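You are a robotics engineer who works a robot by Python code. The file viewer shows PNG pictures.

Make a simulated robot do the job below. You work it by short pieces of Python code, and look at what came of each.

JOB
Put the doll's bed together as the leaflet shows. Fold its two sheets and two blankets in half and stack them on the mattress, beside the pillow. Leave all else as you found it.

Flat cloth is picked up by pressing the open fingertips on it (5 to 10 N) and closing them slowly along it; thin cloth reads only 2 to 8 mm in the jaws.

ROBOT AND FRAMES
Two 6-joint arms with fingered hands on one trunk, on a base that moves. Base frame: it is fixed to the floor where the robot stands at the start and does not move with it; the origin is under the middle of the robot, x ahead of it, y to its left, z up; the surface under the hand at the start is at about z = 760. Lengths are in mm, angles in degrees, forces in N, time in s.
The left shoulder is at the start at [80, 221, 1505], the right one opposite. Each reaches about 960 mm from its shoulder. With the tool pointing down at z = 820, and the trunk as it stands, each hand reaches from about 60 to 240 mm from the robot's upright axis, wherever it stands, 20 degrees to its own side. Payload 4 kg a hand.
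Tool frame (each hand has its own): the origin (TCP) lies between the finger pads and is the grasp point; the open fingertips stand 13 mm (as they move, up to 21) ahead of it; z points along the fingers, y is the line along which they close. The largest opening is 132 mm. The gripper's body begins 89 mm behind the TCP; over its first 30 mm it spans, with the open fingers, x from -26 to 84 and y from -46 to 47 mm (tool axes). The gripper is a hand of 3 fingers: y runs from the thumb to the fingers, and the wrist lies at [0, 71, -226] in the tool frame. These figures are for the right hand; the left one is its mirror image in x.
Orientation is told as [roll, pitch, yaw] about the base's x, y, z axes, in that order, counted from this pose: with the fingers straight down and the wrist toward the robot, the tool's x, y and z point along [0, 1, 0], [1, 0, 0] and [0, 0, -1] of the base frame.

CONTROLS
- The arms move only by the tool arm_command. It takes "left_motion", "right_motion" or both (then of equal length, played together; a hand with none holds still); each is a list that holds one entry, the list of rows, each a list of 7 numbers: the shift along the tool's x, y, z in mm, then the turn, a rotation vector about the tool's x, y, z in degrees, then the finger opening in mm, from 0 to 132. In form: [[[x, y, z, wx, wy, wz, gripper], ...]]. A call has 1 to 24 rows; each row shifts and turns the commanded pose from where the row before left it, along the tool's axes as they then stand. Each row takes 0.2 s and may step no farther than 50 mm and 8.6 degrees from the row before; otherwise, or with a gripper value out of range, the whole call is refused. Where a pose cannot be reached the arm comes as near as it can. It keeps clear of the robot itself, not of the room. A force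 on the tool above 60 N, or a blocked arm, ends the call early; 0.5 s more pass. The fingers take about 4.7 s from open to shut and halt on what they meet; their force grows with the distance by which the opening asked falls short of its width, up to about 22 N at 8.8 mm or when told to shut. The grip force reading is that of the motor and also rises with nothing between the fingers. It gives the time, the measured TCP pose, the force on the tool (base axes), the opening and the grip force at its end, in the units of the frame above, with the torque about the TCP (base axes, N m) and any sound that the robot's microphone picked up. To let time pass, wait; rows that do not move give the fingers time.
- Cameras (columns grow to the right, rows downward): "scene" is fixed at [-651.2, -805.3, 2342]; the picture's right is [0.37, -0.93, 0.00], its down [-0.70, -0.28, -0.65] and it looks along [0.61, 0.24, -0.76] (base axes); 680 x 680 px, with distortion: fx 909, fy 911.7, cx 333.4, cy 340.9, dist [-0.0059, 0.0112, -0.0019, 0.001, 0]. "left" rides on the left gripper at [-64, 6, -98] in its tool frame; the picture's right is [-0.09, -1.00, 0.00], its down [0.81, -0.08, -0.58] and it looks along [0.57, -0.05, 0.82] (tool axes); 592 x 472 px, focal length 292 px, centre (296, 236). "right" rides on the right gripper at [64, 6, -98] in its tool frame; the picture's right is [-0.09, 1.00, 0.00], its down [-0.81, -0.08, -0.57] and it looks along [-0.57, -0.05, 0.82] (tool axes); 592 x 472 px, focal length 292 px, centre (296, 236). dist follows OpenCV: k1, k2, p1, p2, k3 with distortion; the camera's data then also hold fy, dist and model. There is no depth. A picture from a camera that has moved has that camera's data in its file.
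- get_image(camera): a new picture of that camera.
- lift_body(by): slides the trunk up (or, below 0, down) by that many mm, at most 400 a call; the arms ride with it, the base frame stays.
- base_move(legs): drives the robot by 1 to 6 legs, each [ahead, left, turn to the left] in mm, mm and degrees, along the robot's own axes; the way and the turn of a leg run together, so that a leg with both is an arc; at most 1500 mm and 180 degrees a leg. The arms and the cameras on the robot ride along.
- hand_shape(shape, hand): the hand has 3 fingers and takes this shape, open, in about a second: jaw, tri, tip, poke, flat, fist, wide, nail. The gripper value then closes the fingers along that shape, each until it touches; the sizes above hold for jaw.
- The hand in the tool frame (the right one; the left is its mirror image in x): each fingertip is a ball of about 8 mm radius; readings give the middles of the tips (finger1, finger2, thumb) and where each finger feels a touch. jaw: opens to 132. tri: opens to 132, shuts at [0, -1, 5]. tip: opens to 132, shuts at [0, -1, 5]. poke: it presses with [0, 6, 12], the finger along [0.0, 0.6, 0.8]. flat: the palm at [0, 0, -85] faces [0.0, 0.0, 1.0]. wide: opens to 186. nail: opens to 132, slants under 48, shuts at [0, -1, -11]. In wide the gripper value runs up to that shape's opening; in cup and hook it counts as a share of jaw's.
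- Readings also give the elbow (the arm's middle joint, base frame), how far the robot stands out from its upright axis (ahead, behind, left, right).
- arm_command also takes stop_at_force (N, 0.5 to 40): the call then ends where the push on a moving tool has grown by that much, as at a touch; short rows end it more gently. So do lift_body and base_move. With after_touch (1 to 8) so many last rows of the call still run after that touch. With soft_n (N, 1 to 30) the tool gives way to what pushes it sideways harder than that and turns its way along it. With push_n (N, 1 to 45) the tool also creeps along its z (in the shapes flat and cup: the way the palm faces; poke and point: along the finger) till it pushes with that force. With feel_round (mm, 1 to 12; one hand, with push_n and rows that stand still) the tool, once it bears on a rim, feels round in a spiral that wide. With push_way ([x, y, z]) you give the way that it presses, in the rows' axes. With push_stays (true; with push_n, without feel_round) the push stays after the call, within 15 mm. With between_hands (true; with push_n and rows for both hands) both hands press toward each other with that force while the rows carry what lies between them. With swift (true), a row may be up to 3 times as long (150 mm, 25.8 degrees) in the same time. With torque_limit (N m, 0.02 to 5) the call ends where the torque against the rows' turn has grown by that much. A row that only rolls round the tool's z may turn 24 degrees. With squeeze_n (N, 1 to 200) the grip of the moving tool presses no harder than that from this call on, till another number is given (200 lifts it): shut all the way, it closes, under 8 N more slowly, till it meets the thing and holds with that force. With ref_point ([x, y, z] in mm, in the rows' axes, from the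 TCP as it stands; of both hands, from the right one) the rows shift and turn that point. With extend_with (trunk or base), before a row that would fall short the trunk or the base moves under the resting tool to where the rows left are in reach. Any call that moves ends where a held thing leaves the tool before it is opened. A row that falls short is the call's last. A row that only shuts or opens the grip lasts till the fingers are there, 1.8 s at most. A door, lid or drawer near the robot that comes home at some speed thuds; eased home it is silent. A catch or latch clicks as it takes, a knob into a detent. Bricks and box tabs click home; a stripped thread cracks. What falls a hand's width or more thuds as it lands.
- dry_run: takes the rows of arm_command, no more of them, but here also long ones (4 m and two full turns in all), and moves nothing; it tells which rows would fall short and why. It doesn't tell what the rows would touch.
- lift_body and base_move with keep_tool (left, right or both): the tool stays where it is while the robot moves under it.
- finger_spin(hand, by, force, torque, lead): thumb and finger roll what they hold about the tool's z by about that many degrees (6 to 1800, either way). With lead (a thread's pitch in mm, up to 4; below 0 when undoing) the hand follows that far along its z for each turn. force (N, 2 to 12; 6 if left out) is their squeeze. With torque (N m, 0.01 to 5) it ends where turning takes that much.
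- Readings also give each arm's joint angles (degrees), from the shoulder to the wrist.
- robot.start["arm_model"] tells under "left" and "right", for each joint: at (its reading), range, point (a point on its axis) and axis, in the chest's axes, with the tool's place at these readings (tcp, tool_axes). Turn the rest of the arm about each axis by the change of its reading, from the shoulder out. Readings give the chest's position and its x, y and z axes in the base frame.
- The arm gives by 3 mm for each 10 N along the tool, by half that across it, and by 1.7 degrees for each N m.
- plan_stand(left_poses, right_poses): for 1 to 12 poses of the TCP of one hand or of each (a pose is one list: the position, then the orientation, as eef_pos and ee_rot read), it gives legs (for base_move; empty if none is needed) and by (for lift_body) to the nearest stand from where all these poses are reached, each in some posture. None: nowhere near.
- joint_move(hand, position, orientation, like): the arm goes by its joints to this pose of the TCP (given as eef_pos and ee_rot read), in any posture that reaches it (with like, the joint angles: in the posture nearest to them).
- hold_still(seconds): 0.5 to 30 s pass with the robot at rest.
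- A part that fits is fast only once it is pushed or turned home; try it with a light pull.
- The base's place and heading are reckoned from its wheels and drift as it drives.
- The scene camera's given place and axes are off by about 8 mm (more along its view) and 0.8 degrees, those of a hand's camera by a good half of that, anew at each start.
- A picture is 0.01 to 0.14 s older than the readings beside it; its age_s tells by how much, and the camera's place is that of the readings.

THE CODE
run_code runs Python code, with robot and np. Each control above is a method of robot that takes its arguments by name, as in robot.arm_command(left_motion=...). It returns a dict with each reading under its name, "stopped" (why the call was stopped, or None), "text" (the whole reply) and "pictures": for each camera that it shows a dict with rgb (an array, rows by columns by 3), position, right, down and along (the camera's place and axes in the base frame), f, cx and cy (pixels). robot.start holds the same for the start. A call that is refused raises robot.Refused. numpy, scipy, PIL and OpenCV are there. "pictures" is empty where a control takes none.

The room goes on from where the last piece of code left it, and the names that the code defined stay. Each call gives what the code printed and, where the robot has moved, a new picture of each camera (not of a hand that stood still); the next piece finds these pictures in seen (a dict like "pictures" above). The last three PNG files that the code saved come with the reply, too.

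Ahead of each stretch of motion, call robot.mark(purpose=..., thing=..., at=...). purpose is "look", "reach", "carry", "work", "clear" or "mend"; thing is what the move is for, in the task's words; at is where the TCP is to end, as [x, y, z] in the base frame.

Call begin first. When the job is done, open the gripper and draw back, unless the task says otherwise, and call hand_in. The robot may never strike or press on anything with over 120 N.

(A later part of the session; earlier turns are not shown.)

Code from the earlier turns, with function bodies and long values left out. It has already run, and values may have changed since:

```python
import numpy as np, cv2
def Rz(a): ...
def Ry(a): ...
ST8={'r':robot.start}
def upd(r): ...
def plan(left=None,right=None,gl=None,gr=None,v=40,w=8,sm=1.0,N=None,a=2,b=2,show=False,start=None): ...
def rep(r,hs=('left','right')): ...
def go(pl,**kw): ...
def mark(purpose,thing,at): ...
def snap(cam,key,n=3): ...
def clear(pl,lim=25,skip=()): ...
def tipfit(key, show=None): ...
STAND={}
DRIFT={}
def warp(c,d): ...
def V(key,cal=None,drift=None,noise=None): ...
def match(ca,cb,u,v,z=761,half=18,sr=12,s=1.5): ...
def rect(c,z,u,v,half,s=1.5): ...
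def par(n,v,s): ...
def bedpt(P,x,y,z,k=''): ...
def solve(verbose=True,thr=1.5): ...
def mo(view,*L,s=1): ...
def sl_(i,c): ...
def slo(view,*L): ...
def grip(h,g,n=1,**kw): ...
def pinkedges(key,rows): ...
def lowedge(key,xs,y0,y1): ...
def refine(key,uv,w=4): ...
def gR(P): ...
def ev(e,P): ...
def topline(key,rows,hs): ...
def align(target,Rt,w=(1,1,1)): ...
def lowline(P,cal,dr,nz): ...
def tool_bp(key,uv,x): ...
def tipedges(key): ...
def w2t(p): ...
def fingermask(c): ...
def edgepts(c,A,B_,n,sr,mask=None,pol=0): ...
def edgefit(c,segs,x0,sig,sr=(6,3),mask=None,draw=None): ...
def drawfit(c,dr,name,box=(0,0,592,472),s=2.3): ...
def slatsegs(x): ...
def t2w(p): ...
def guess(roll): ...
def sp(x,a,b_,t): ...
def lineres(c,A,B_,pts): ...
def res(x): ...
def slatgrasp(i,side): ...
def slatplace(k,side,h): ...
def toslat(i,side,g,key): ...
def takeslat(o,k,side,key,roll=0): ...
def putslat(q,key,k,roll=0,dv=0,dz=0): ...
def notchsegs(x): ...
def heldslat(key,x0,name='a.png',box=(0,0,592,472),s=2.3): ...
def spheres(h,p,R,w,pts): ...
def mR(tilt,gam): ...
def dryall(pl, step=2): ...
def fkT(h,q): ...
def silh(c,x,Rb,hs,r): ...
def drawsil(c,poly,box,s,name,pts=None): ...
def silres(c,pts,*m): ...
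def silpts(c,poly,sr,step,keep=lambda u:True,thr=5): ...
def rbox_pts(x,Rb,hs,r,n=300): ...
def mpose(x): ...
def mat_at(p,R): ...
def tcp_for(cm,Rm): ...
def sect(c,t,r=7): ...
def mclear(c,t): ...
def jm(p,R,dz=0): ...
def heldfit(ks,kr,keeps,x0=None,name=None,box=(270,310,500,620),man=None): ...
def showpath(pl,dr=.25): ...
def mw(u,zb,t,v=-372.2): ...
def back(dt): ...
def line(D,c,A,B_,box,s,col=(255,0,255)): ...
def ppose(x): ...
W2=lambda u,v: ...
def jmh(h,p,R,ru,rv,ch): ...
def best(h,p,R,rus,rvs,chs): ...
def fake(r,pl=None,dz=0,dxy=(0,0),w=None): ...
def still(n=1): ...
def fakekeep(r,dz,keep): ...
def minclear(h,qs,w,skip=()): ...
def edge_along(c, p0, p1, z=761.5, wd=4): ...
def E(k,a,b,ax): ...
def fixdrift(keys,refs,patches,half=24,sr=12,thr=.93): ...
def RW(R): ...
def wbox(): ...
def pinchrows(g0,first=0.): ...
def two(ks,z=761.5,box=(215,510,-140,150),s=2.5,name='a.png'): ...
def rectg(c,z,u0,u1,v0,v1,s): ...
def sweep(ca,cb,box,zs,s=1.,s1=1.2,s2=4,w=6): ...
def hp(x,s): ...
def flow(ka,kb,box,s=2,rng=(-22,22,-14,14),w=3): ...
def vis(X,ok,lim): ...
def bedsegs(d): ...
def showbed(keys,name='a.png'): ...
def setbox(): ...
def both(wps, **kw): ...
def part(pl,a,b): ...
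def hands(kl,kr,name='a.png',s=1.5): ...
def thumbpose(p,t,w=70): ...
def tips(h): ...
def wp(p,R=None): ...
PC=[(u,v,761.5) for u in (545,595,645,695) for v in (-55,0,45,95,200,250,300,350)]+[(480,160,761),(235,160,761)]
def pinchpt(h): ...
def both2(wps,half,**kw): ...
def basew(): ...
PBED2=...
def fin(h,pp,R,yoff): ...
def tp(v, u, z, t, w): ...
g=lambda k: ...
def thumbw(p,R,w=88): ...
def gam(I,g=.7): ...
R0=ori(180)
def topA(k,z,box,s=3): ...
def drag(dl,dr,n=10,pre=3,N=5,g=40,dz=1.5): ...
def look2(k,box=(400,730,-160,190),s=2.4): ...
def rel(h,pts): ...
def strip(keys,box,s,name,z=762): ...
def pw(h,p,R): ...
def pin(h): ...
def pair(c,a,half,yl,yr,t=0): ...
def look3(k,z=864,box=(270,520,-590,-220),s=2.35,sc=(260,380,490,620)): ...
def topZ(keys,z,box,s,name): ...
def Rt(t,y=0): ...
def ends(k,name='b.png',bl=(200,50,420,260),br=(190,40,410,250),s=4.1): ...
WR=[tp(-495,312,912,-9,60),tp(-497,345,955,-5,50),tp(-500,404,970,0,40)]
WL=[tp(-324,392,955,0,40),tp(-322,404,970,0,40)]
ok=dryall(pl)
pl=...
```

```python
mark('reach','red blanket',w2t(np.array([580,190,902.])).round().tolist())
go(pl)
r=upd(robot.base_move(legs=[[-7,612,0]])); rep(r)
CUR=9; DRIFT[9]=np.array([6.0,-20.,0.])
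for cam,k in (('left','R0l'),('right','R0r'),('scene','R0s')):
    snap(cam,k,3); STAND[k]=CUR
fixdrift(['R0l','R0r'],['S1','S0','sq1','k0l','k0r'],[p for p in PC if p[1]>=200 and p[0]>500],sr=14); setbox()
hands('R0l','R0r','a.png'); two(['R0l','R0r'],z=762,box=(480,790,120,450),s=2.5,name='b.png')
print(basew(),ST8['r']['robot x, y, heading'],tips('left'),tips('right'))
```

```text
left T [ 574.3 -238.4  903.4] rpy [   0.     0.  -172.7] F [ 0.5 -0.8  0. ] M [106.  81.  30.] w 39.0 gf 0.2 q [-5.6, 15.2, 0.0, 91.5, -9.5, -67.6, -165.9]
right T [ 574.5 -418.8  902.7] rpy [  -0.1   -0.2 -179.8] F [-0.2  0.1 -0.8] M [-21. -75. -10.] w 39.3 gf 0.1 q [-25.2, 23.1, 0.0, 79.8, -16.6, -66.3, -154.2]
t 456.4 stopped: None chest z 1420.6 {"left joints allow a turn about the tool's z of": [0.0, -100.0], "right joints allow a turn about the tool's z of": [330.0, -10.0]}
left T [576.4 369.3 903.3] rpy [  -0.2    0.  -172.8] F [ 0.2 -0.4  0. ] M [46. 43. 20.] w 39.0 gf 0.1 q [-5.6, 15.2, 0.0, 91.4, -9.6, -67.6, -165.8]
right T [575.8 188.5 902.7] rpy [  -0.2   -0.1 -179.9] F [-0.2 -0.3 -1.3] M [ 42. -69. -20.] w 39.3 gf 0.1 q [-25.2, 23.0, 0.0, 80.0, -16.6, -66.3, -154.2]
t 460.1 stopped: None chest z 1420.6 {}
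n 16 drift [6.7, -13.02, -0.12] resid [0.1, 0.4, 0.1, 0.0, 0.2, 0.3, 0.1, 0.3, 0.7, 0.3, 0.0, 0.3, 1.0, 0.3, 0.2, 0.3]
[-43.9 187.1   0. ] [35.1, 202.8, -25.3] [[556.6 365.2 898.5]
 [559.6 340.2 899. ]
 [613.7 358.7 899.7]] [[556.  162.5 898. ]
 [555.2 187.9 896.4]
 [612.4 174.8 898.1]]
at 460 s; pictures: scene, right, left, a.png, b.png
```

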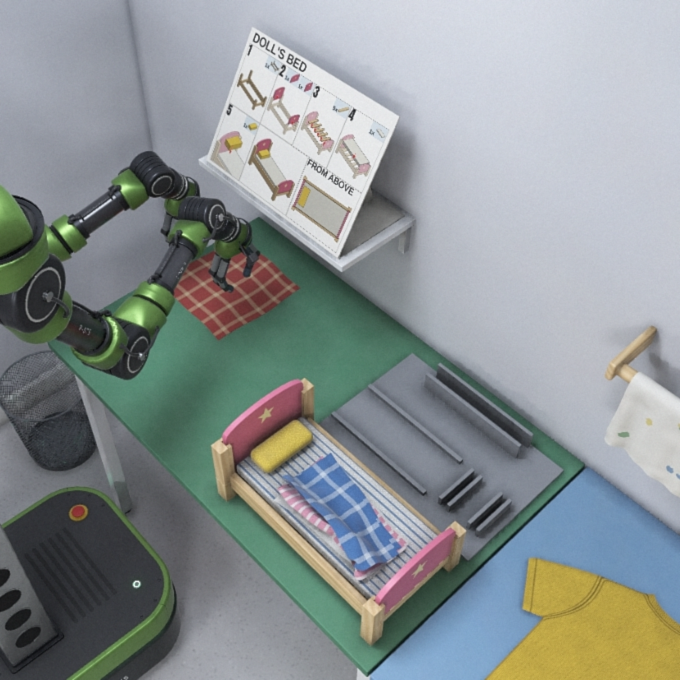

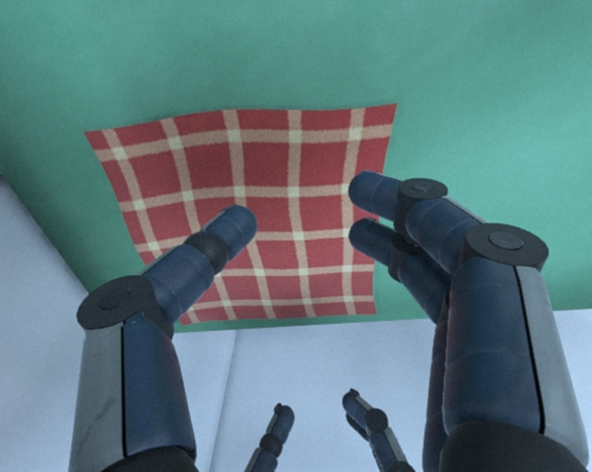

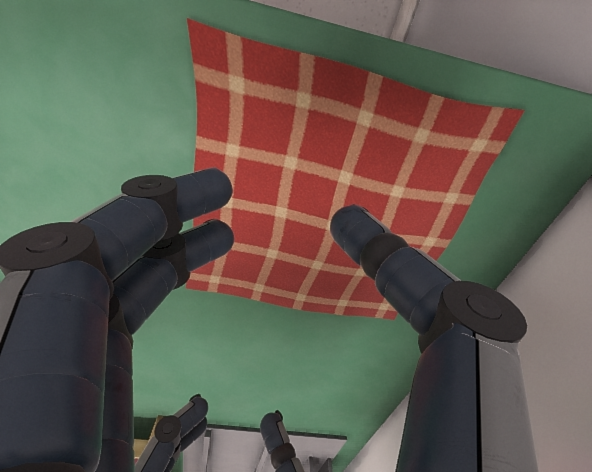

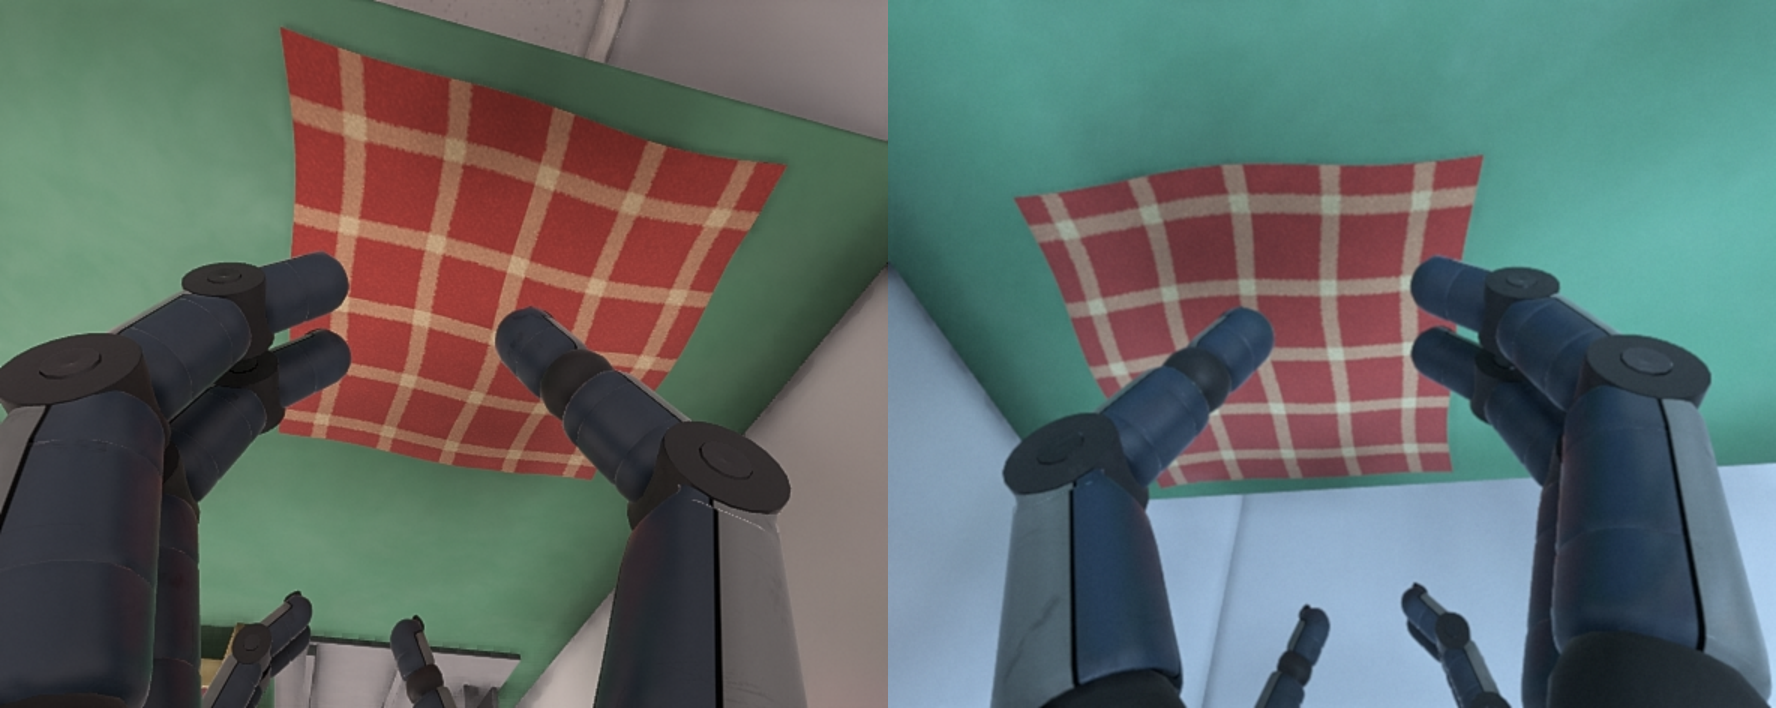

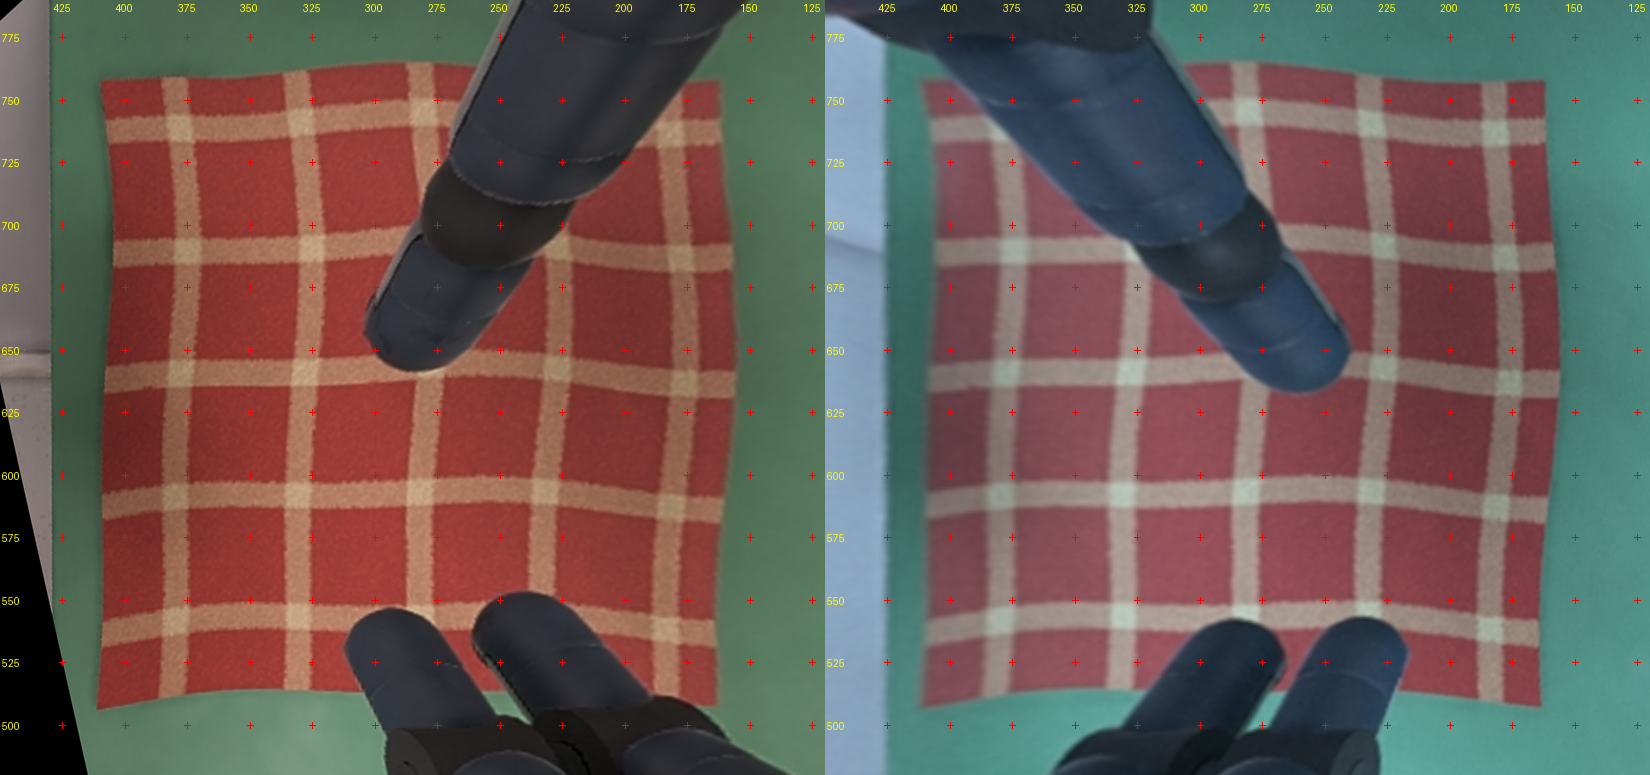

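```python
RL=Rz(4)@Ry(1.3)@R0; RR=Ry(1.3)@R0
pl=plan(left=[wp((603,367,845),Rz(5.5)@Ry(.6)@R0),wp((622,371,803),RL),wp((625.5,371,778.7),RL)],right=[wp((602,185,845),Ry(.6)@R0),wp((620,192,803),RR),wp((623,192.5,778.7),RR)],gl=40,gr=40,v=16,w=3,sm=.7,b=4)
clear(pl,lim=40); ok=dryall(pl)
```

```text
left N 12 step 14.8 0.5 ikerr 0.2 margins [101.  82.  55. 154.  48.   3.] dq 4.0 qend [  -3.   24.   57.   -7.  -43. -169.]
right N 12 step 14.7 0.2 ikerr 0.3 margins [ 82.  86.  32. 140.  50.  18.] dq 6.0 qend [ -25.   38.   34.  -24.  -38. -142.]
left clearance {'table': (6, 'finger', 11), 'shelf': (23, 'flange', 0), 'leaf1': (36, 'flange', 0)}
right clearance {'table': (6, 'finger', 11), 'shelf': (24, 'flange', 1), 'leaf1': (37, 'flange', 0)}
arm to arm (56, 'wrist', 'wrist', 0)
['every row is in reach']
at 460 s; pictures: scene
```

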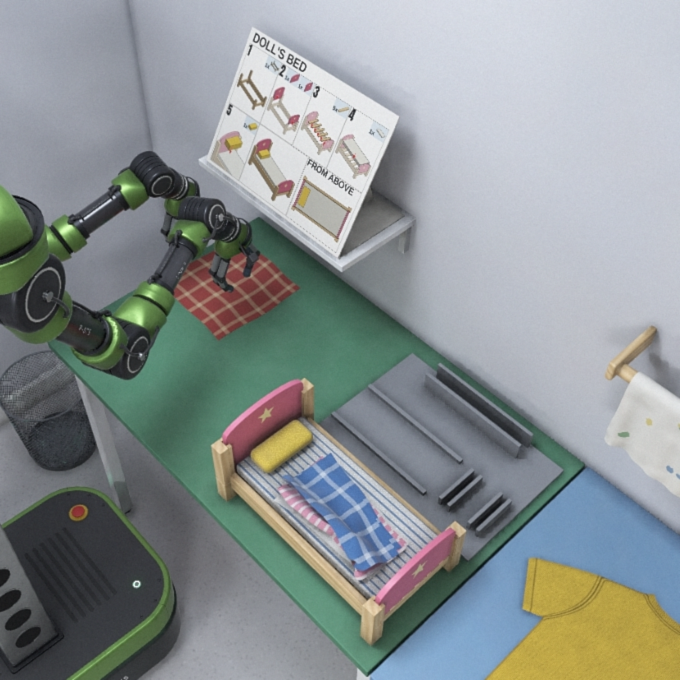

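```python
for h in pl:
    for row in pl[h]['rows']: row[6]=39
mark('reach','red blanket',w2t(np.array([623,192,775.])).round().tolist())
go(pl)
print(tips('left').tolist(),tips('right').tolist())
rows=[[0,0,2,0,0,0,39],[0,0,1.0,0,0,0,39]]+[[0,0,0,0,0,0,39]]*3
r=upd(robot.arm_command(left_motion=[rows],right_motion=[rows],push_n=7)); rep(r)
for h in ('left','right'): print(h,tips(h).tolist(), r.get(h+'_touch'))
look2('R1',box=(480,790,120,450),s=2.5)
```

```text
left T [617.2 385.2 779.1] rpy [   0.2   -1.1 -175.8] F [ 1.  -0.7 -0.3] M [ 95. 153.  30.] w 39.0 gf 0.0 q [-2.9, 23.2, 0.0, 59.2, -7.1, -43.8, -168.5]
right T [614.9 206.6 779.8] rpy [   0.1   -1.3 -179.9] F [-0.6 -0.4 -0.3] M [  49. -109.  -10.] w 39.3 gf 0.1 q [-25.0, 36.4, 0.0, 37.3, -23.5, -39.7, -142.5]
t 463.7 stopped: None chest z 1420.6 {"left joints allow a turn about the tool's z of": [0.0, -80.0], "right joints allow a turn about the tool's z of": [20.0, -10.0]}
[[597.9, 382.4, 774.8], [599.6, 357.3, 775.4], [654.5, 373.1, 774.9]] [[595.1, 180.5, 775.7], [594.2, 205.9, 774.0], [651.5, 192.9, 774.6]]
left T [617.9 385.2 774.9] rpy [   0.2   -0.6 -175.8] F [-0.6  0.4  7.7] M [ 160. -136.   70.] w 39.0 gf 0.1 q [-2.9, 23.7, 0.0, 57.4, -7.5, -42.1, -168.1]
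right T [616.3 206.6 775.2] rpy [   0.1   -1.  -179.9] F [-2.1 -2.2  9.1] M [   7. -161.    0.] w 38.0 gf 0.1 q [-24.9, 38.1, 0.0, 33.0, -25.0, -37.3, -140.7]
t 465.3 stopped: None chest z 1420.7 {'left_mean force': [-0.36, 0.14, 7.38], 'right_mean force': [-2.39, -0.97, 8.66], 'right_touch': [None, None, [-2.0, -30.0, 14.3]], "left joints allow a turn about the tool's z of": [0.0, -70.0], "right joints allow a turn about the tool's z of": [20.0, -10.0]}
left [[597.7, 382.2, 770.6], [600.4, 357.3, 770.9], [653.7, 373.5, 770.4]] None
right [[595.7, 180.7, 769.4], [597.8, 205.6, 770.0], [651.7, 192.9, 770.2]] [None, None, [-2.0, -30.0, 14.3]]
at 465 s; pictures: scene, right, left, a.png, b.png
```

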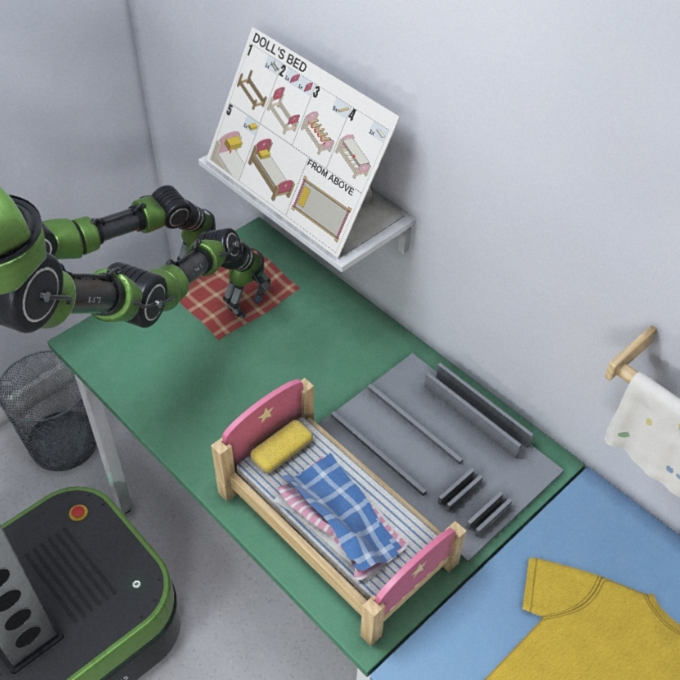

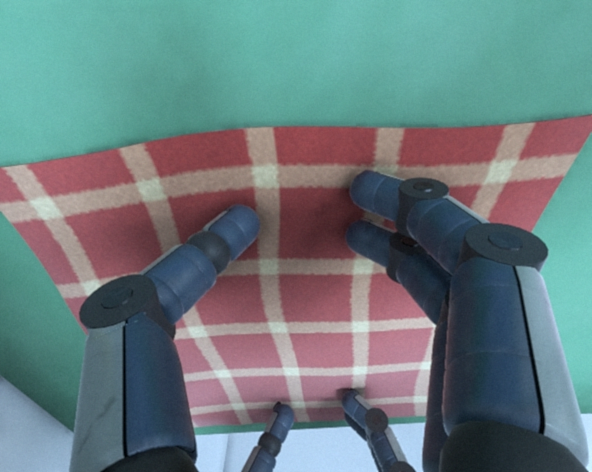

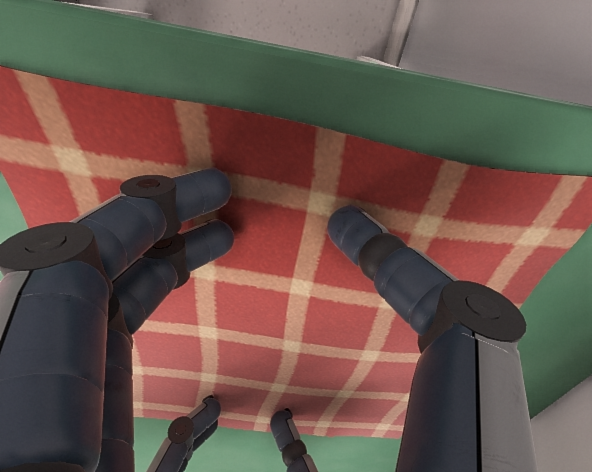

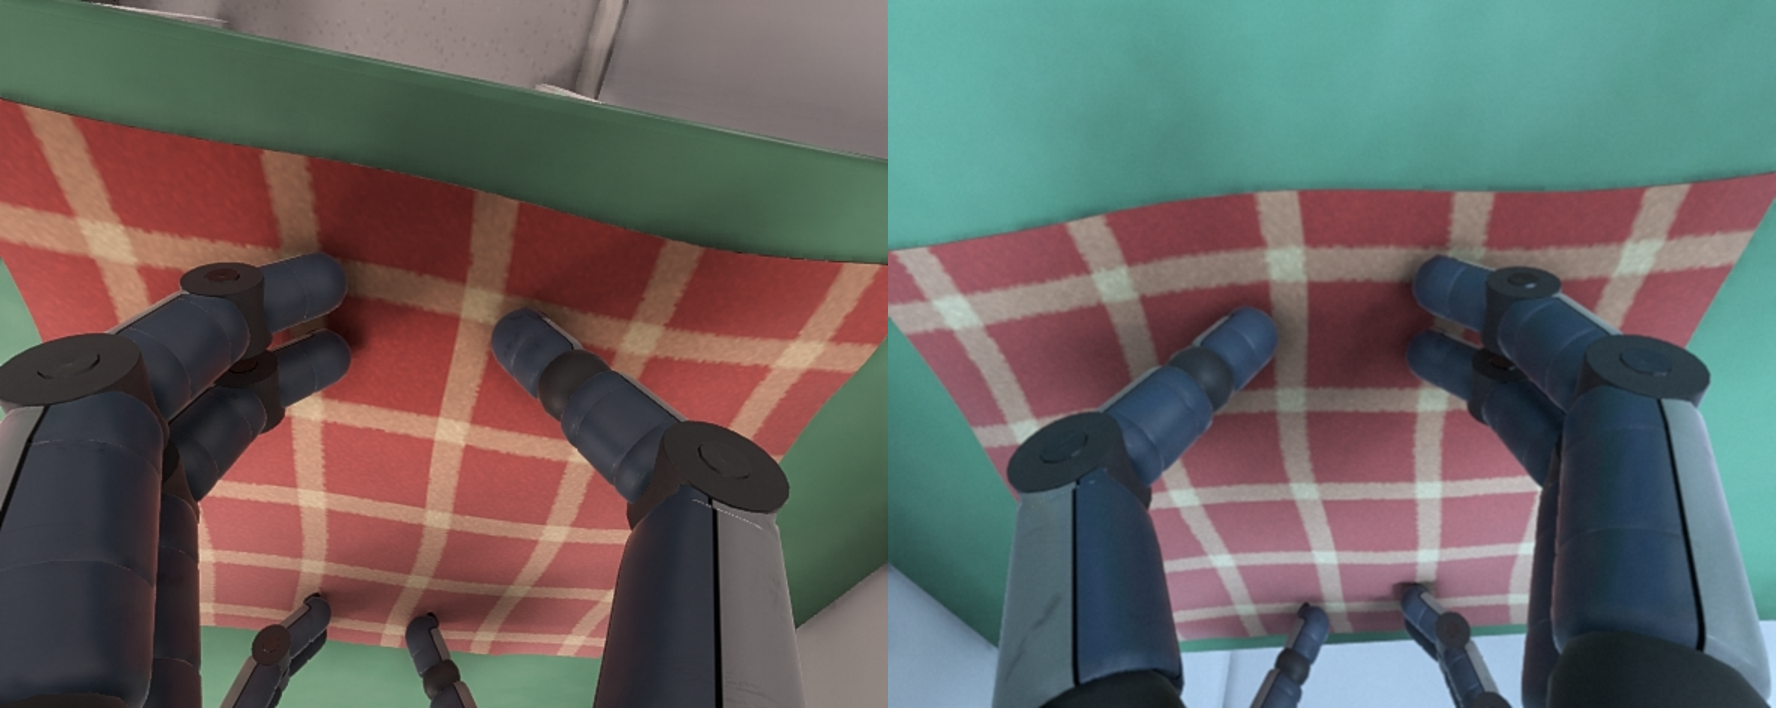

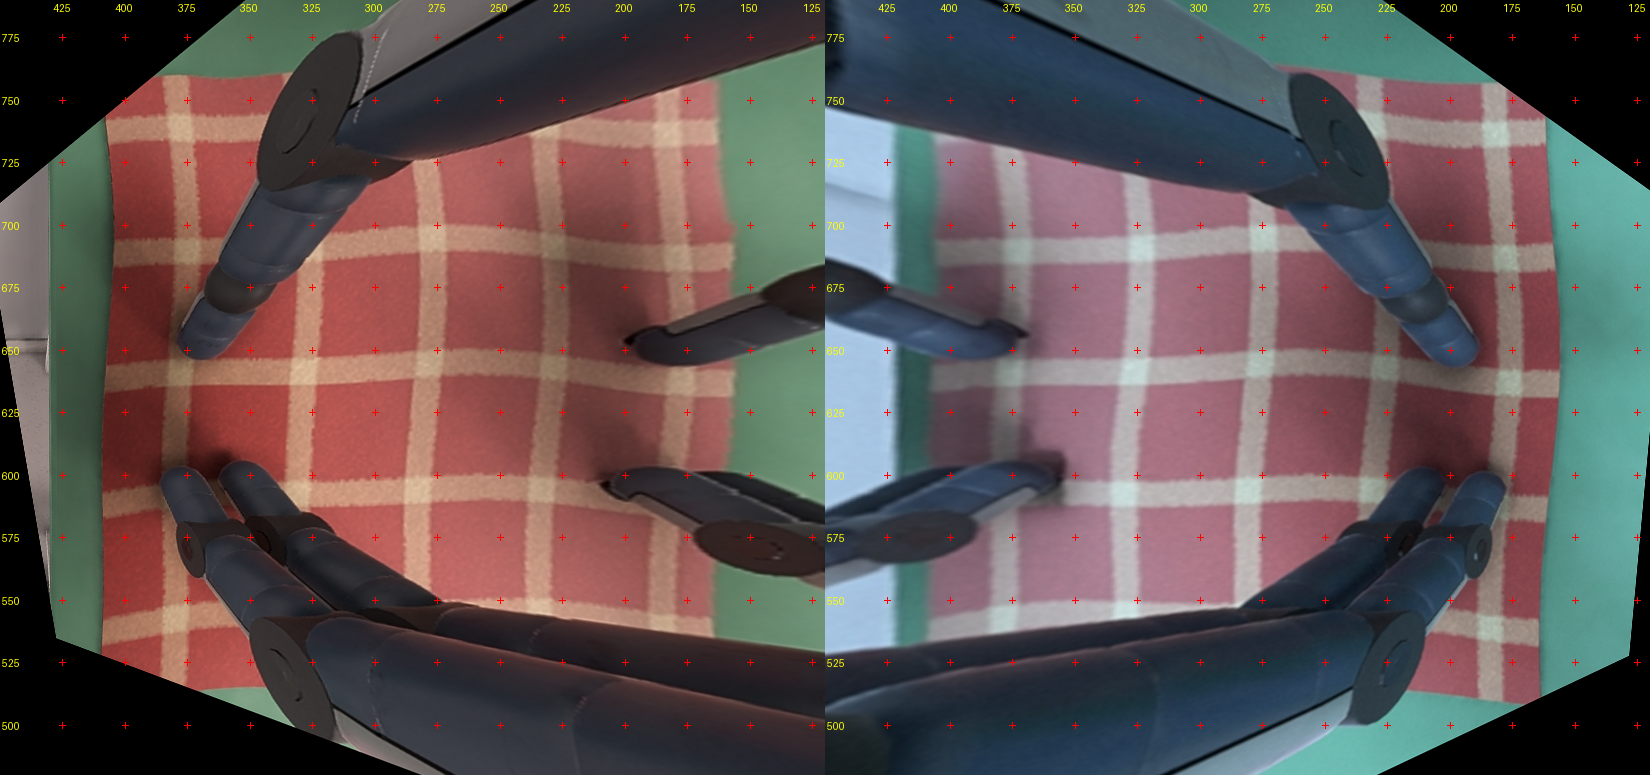

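```python
mark('work','red blanket',w2t(np.array([623,192,774.])).round().tolist())
grip(['left','right'],0)
look2('R2',box=(480,790,120,450),s=2.5)
for h in ('left','right'): print(h,tips(h).tolist())
```

```text
left T [616.4 384.1 773.5] rpy [   0.3   -1.  -175.8] F [-1.  -2.3  5.4] M [ 41. 128.   0.] w 5.2 gf 21.7 q [-2.9, 23.7, 0.0, 57.3, -7.1, -42.4, -168.3]
right T [615.2 207.1 773.8] rpy [  -0.1   -1.2 -179.9] F [-1.9  0.7  4.6] M [ 57. -29.  10.] w 0.8 gf 22.3 q [-24.9, 38.0, 0.0, 33.1, -24.6, -37.2, -141.0]
t 469.0 stopped: None chest z 1420.7 {'left_mean force': [0.08, -0.49, 5.76], 'right_mean force': [1.07, -1.2, 6.5], "left joints allow a turn about the tool's z of": [0.0, -70.0], "right joints allow a turn about the tool's z of": [20.0, -10.0]}
[[[-12.5, 2.3, 1.7], [11.8, -4.5, 2.5], [0.4, -9.3, -0.2]], [[12.0, 14.8, 2.3], [-12.2, 2.0, 3.7], [-0.3, 3.0, -0.5]]]
left [[621.3, 382.9, 771.8], [629.8, 359.2, 771.0], [633.8, 370.9, 773.5]]
right [[608.2, 181.6, 771.8], [620.9, 205.8, 770.2], [620.0, 193.9, 774.4]]
at 469 s; pictures: scene, right, left, a.png, b.png
```

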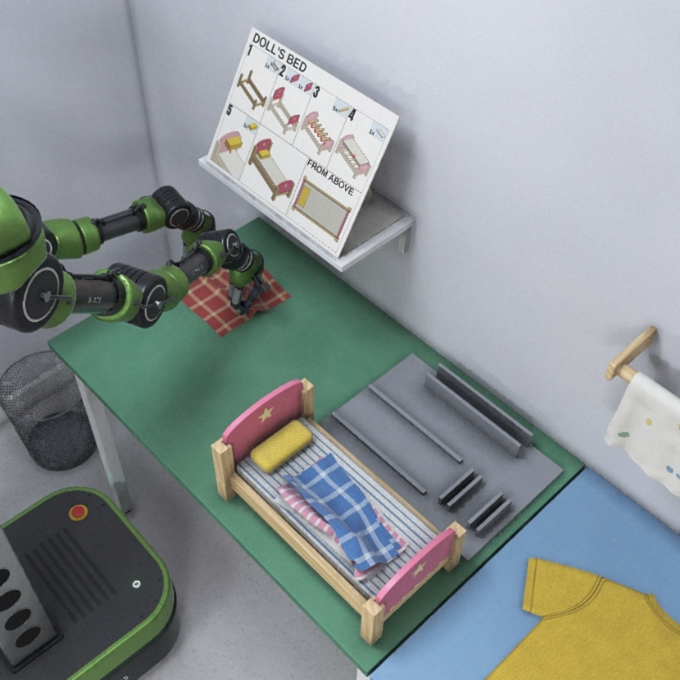

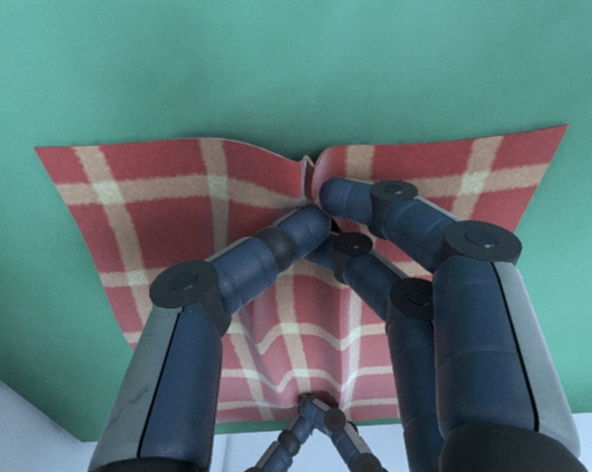

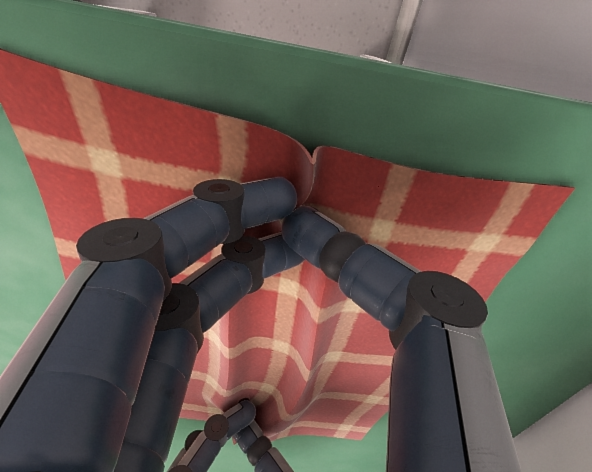

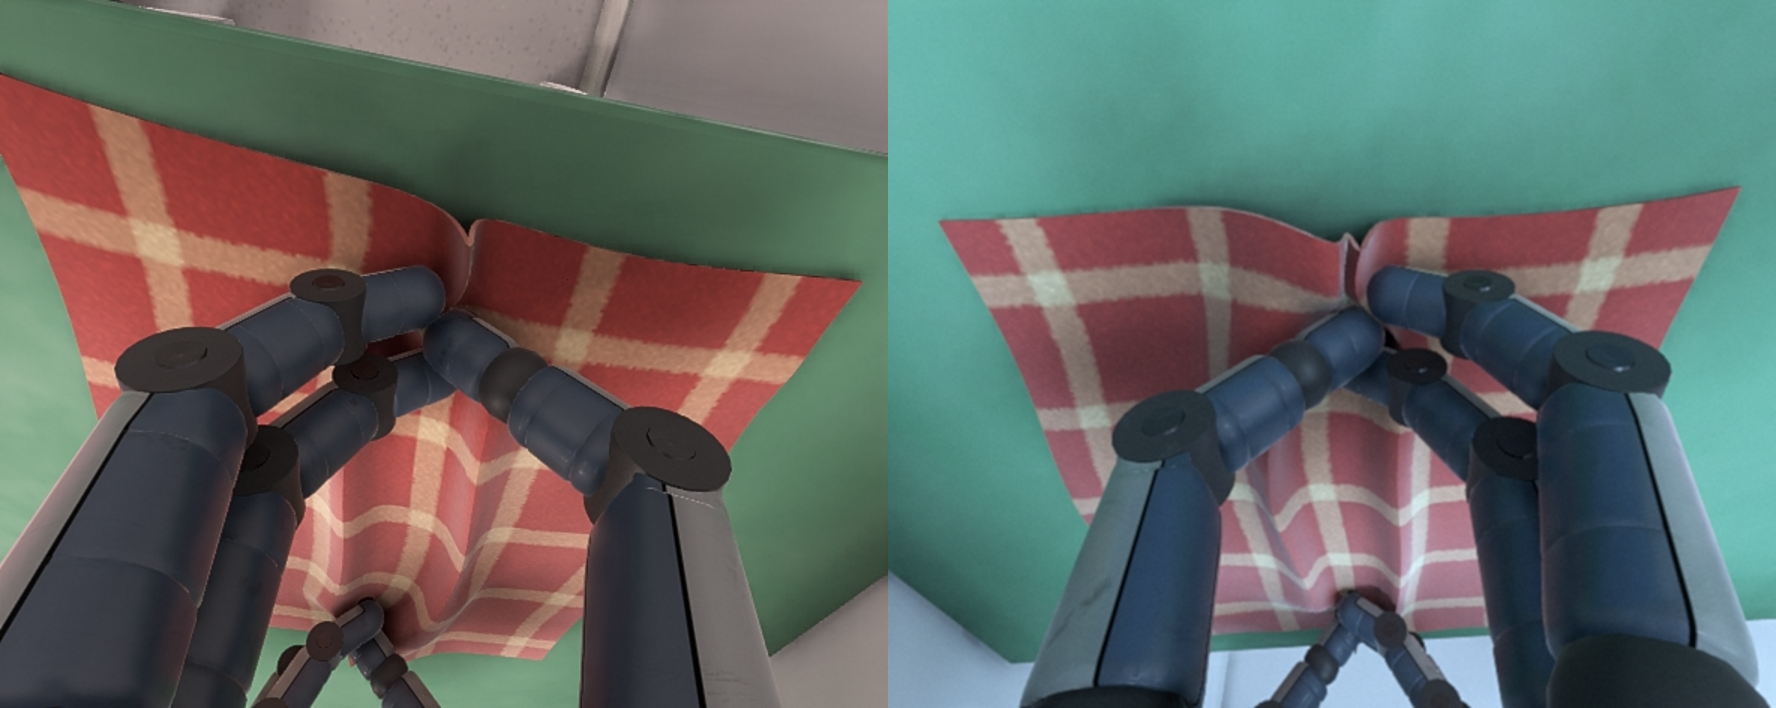

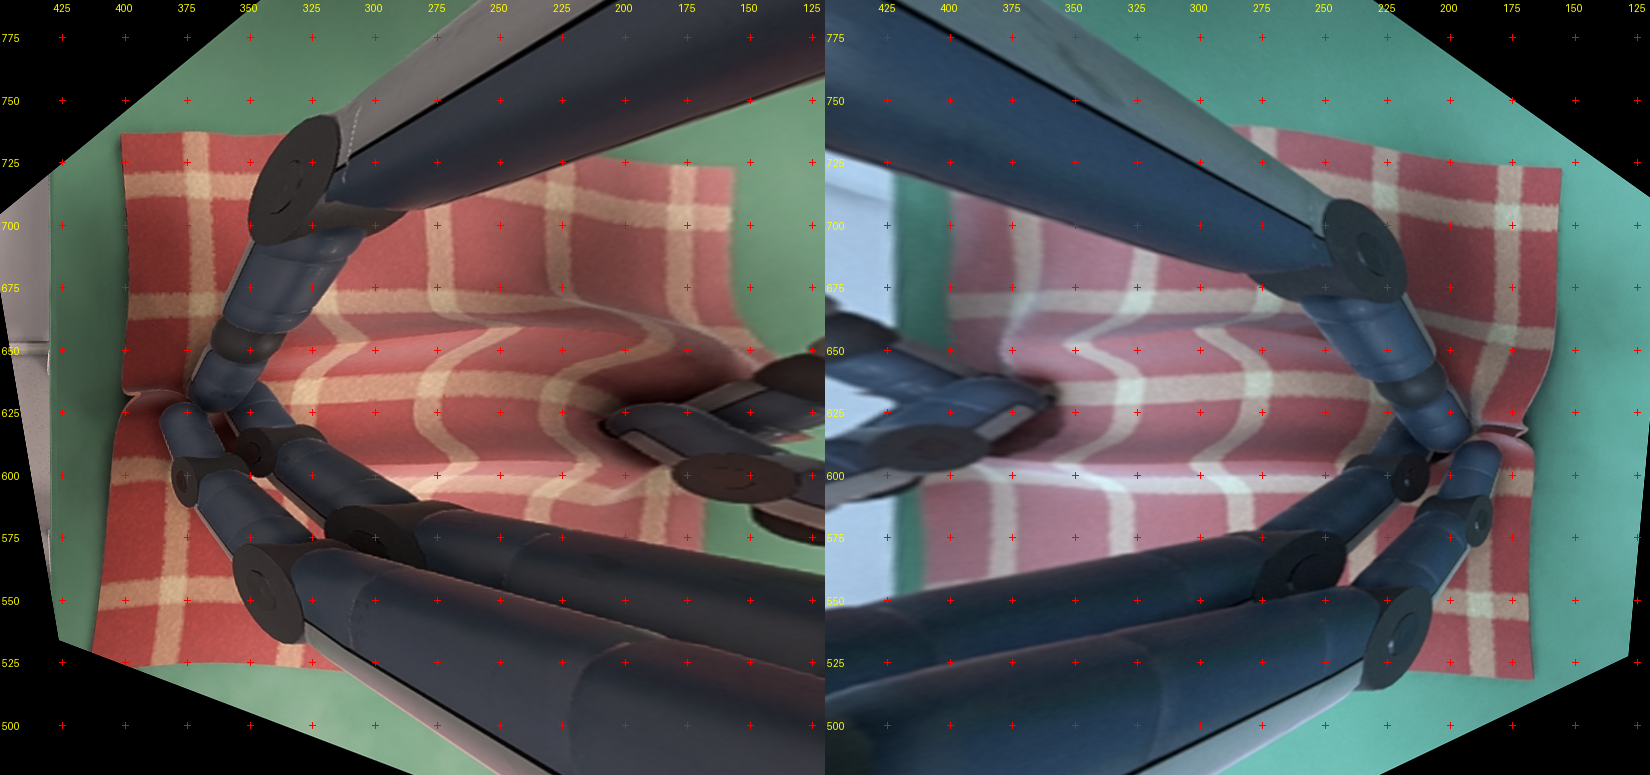

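```python
OFF={'left':np.array([0,-3.5,1.]),'right':np.array([0,8.9,1.])}
print(pin('left').round(1),pin('right').round(1),np.linalg.norm(pin('left')-pin('right')))
c0=(pin('left')+pin('right'))/2; d0=pin('left')-pin('right'); a0=np.degrees(np.arctan2(-d0[0],d0[1])); h0=np.linalg.norm(d0)/2; print(c0,a0,h0)
W=[pair(c0+[-1,0,16],a0,h0-.5,4.3,0,-1.1),pair(c0+[-8,-2,50],a0+1,h0-1.2,4.5,0,-.6),pair(c0+[-32,-12,110],a0+3,h0-1.5,4.5,0,0),pair(c0+[-56,-30,165],0,h0-1.5,4.5,0,0)]
mark('carry','red blanket',W[-1][1][0].round().tolist())
pl=plan(left=[w[0] for w in W],right=[w[1] for w in W],gl=0,gr=0,v=13,w=3,sm=.7,a=5)
clear(pl,lim=40); ok=dryall(pl)
```

```text
[628.  370.9 772.4] [614.1 193.6 773. ] 177.7900188674311
[621.  282.2 772.7] -4.476877853893106 88.89500943371554
left N 18 step 12.5 0.2 ikerr 0.3 margins [ 99.  80.  48. 155.  41.   4.] dq 4.0 qend [  -8.   14.   99.   -9.  -74. -167.]
right N 18 step 12.2 0.2 ikerr 0.3 margins [ 82.  85.  29. 139.  43.  15.] dq 5.0 qend [ -24.   22.   86.  -15.  -72. -157.]
left clearance {'table': (2, 'finger', 0), 'shelf': (27, 'flange', 11)}
right clearance {'table': (2, 'finger', 0), 'shelf': (19, 'flange', 12), 'leaf1': (33, 'flange', 13)}
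arm to arm (53, 'wrist', 'wrist', 6)
['every row is in reach']
at 469 s; pictures: scene
```

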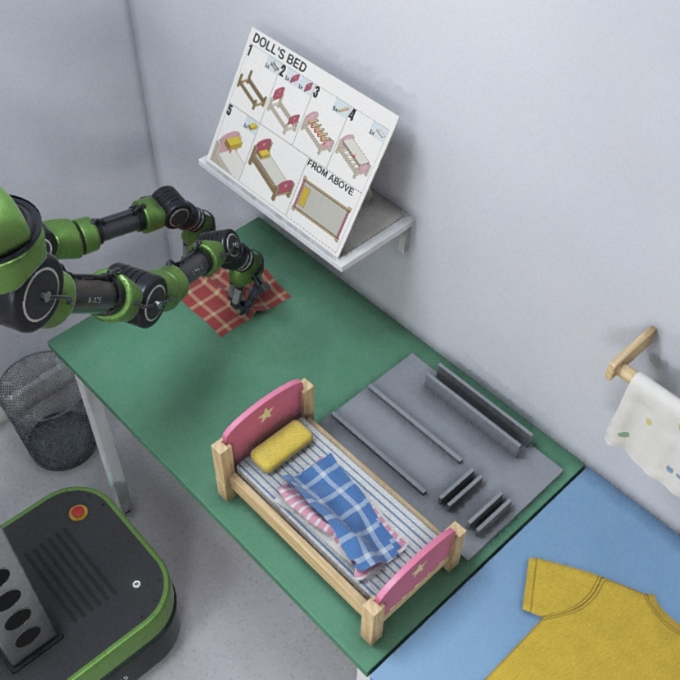

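```python
W=[pair(c0+[-1,0,16],a0,h0-.5,4.3,0,-1.1),pair(c0+[-4,-1,37],a0+.5,h0-1,4.4,0,-.8)]
pl=plan(left=[w[0] for w in W],right=[w[1] for w in W],gl=0,gr=0,v=7,w=3,sm=.7,a=3)
clear(pl,lim=40); go(pl)
look2('R3',box=(480,790,120,450),s=2.5); print(ST8['r']['left_fingertips'],ST8['r']['right_fingertips'])
```

```text
left N 8 step 6.9 0.1 ikerr 0.1 margins [104.  88.  54. 157.  66.   4.] dq 2.0 qend [  -3.   22.   66.   -7.  -49. -168.]
right N 8 step 6.7 0.1 ikerr 0.3 margins [ 82.  85.  29. 139.  69.  26.] dq 3.0 qend [ -25.   34.   47.  -21.  -46. -146.]
left clearance {'table': (2, 'finger', 0)}
right clearance {'table': (2, 'finger', 0)}
arm to arm (54, 'wrist', 'wrist', 7)
left T [611.7 382.8 807.5] rpy [  -0.3   -1.1 -175.4] F [-0.  -0.7 -0.1] M [67. -3. 10.] w 2.9 gf 22.7 q [-3.5, 21.2, 0.0, 67.1, -7.8, -49.8, -168.0]
right T [611.  206.1 807.7] rpy [   0.4   -1.  -179.8] F [ 0.3 -0.1 -0.9] M [ 36.  16. -10.] w 0.0 gf 22.0 q [-25.3, 32.5, 0.0, 48.9, -21.2, -46.9, -146.1]
t 471.0 stopped: None chest z 1420.6 {"left joints allow a turn about the tool's z of": [0.0, -100.0], "right joints allow a turn about the tool's z of": [40.0, -10.0]}
[[-12.2, 1.7, 1.4], [12.4, -4.8, 3.4], [-0.2, -7.9, 0.4]] [[12.2, 15.2, 2.8], [-12.1, 0.7, 5.2], [-0.3, 3.1, 1.3]]
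at 471 s; pictures: scene, right, left, a.png, b.png
```

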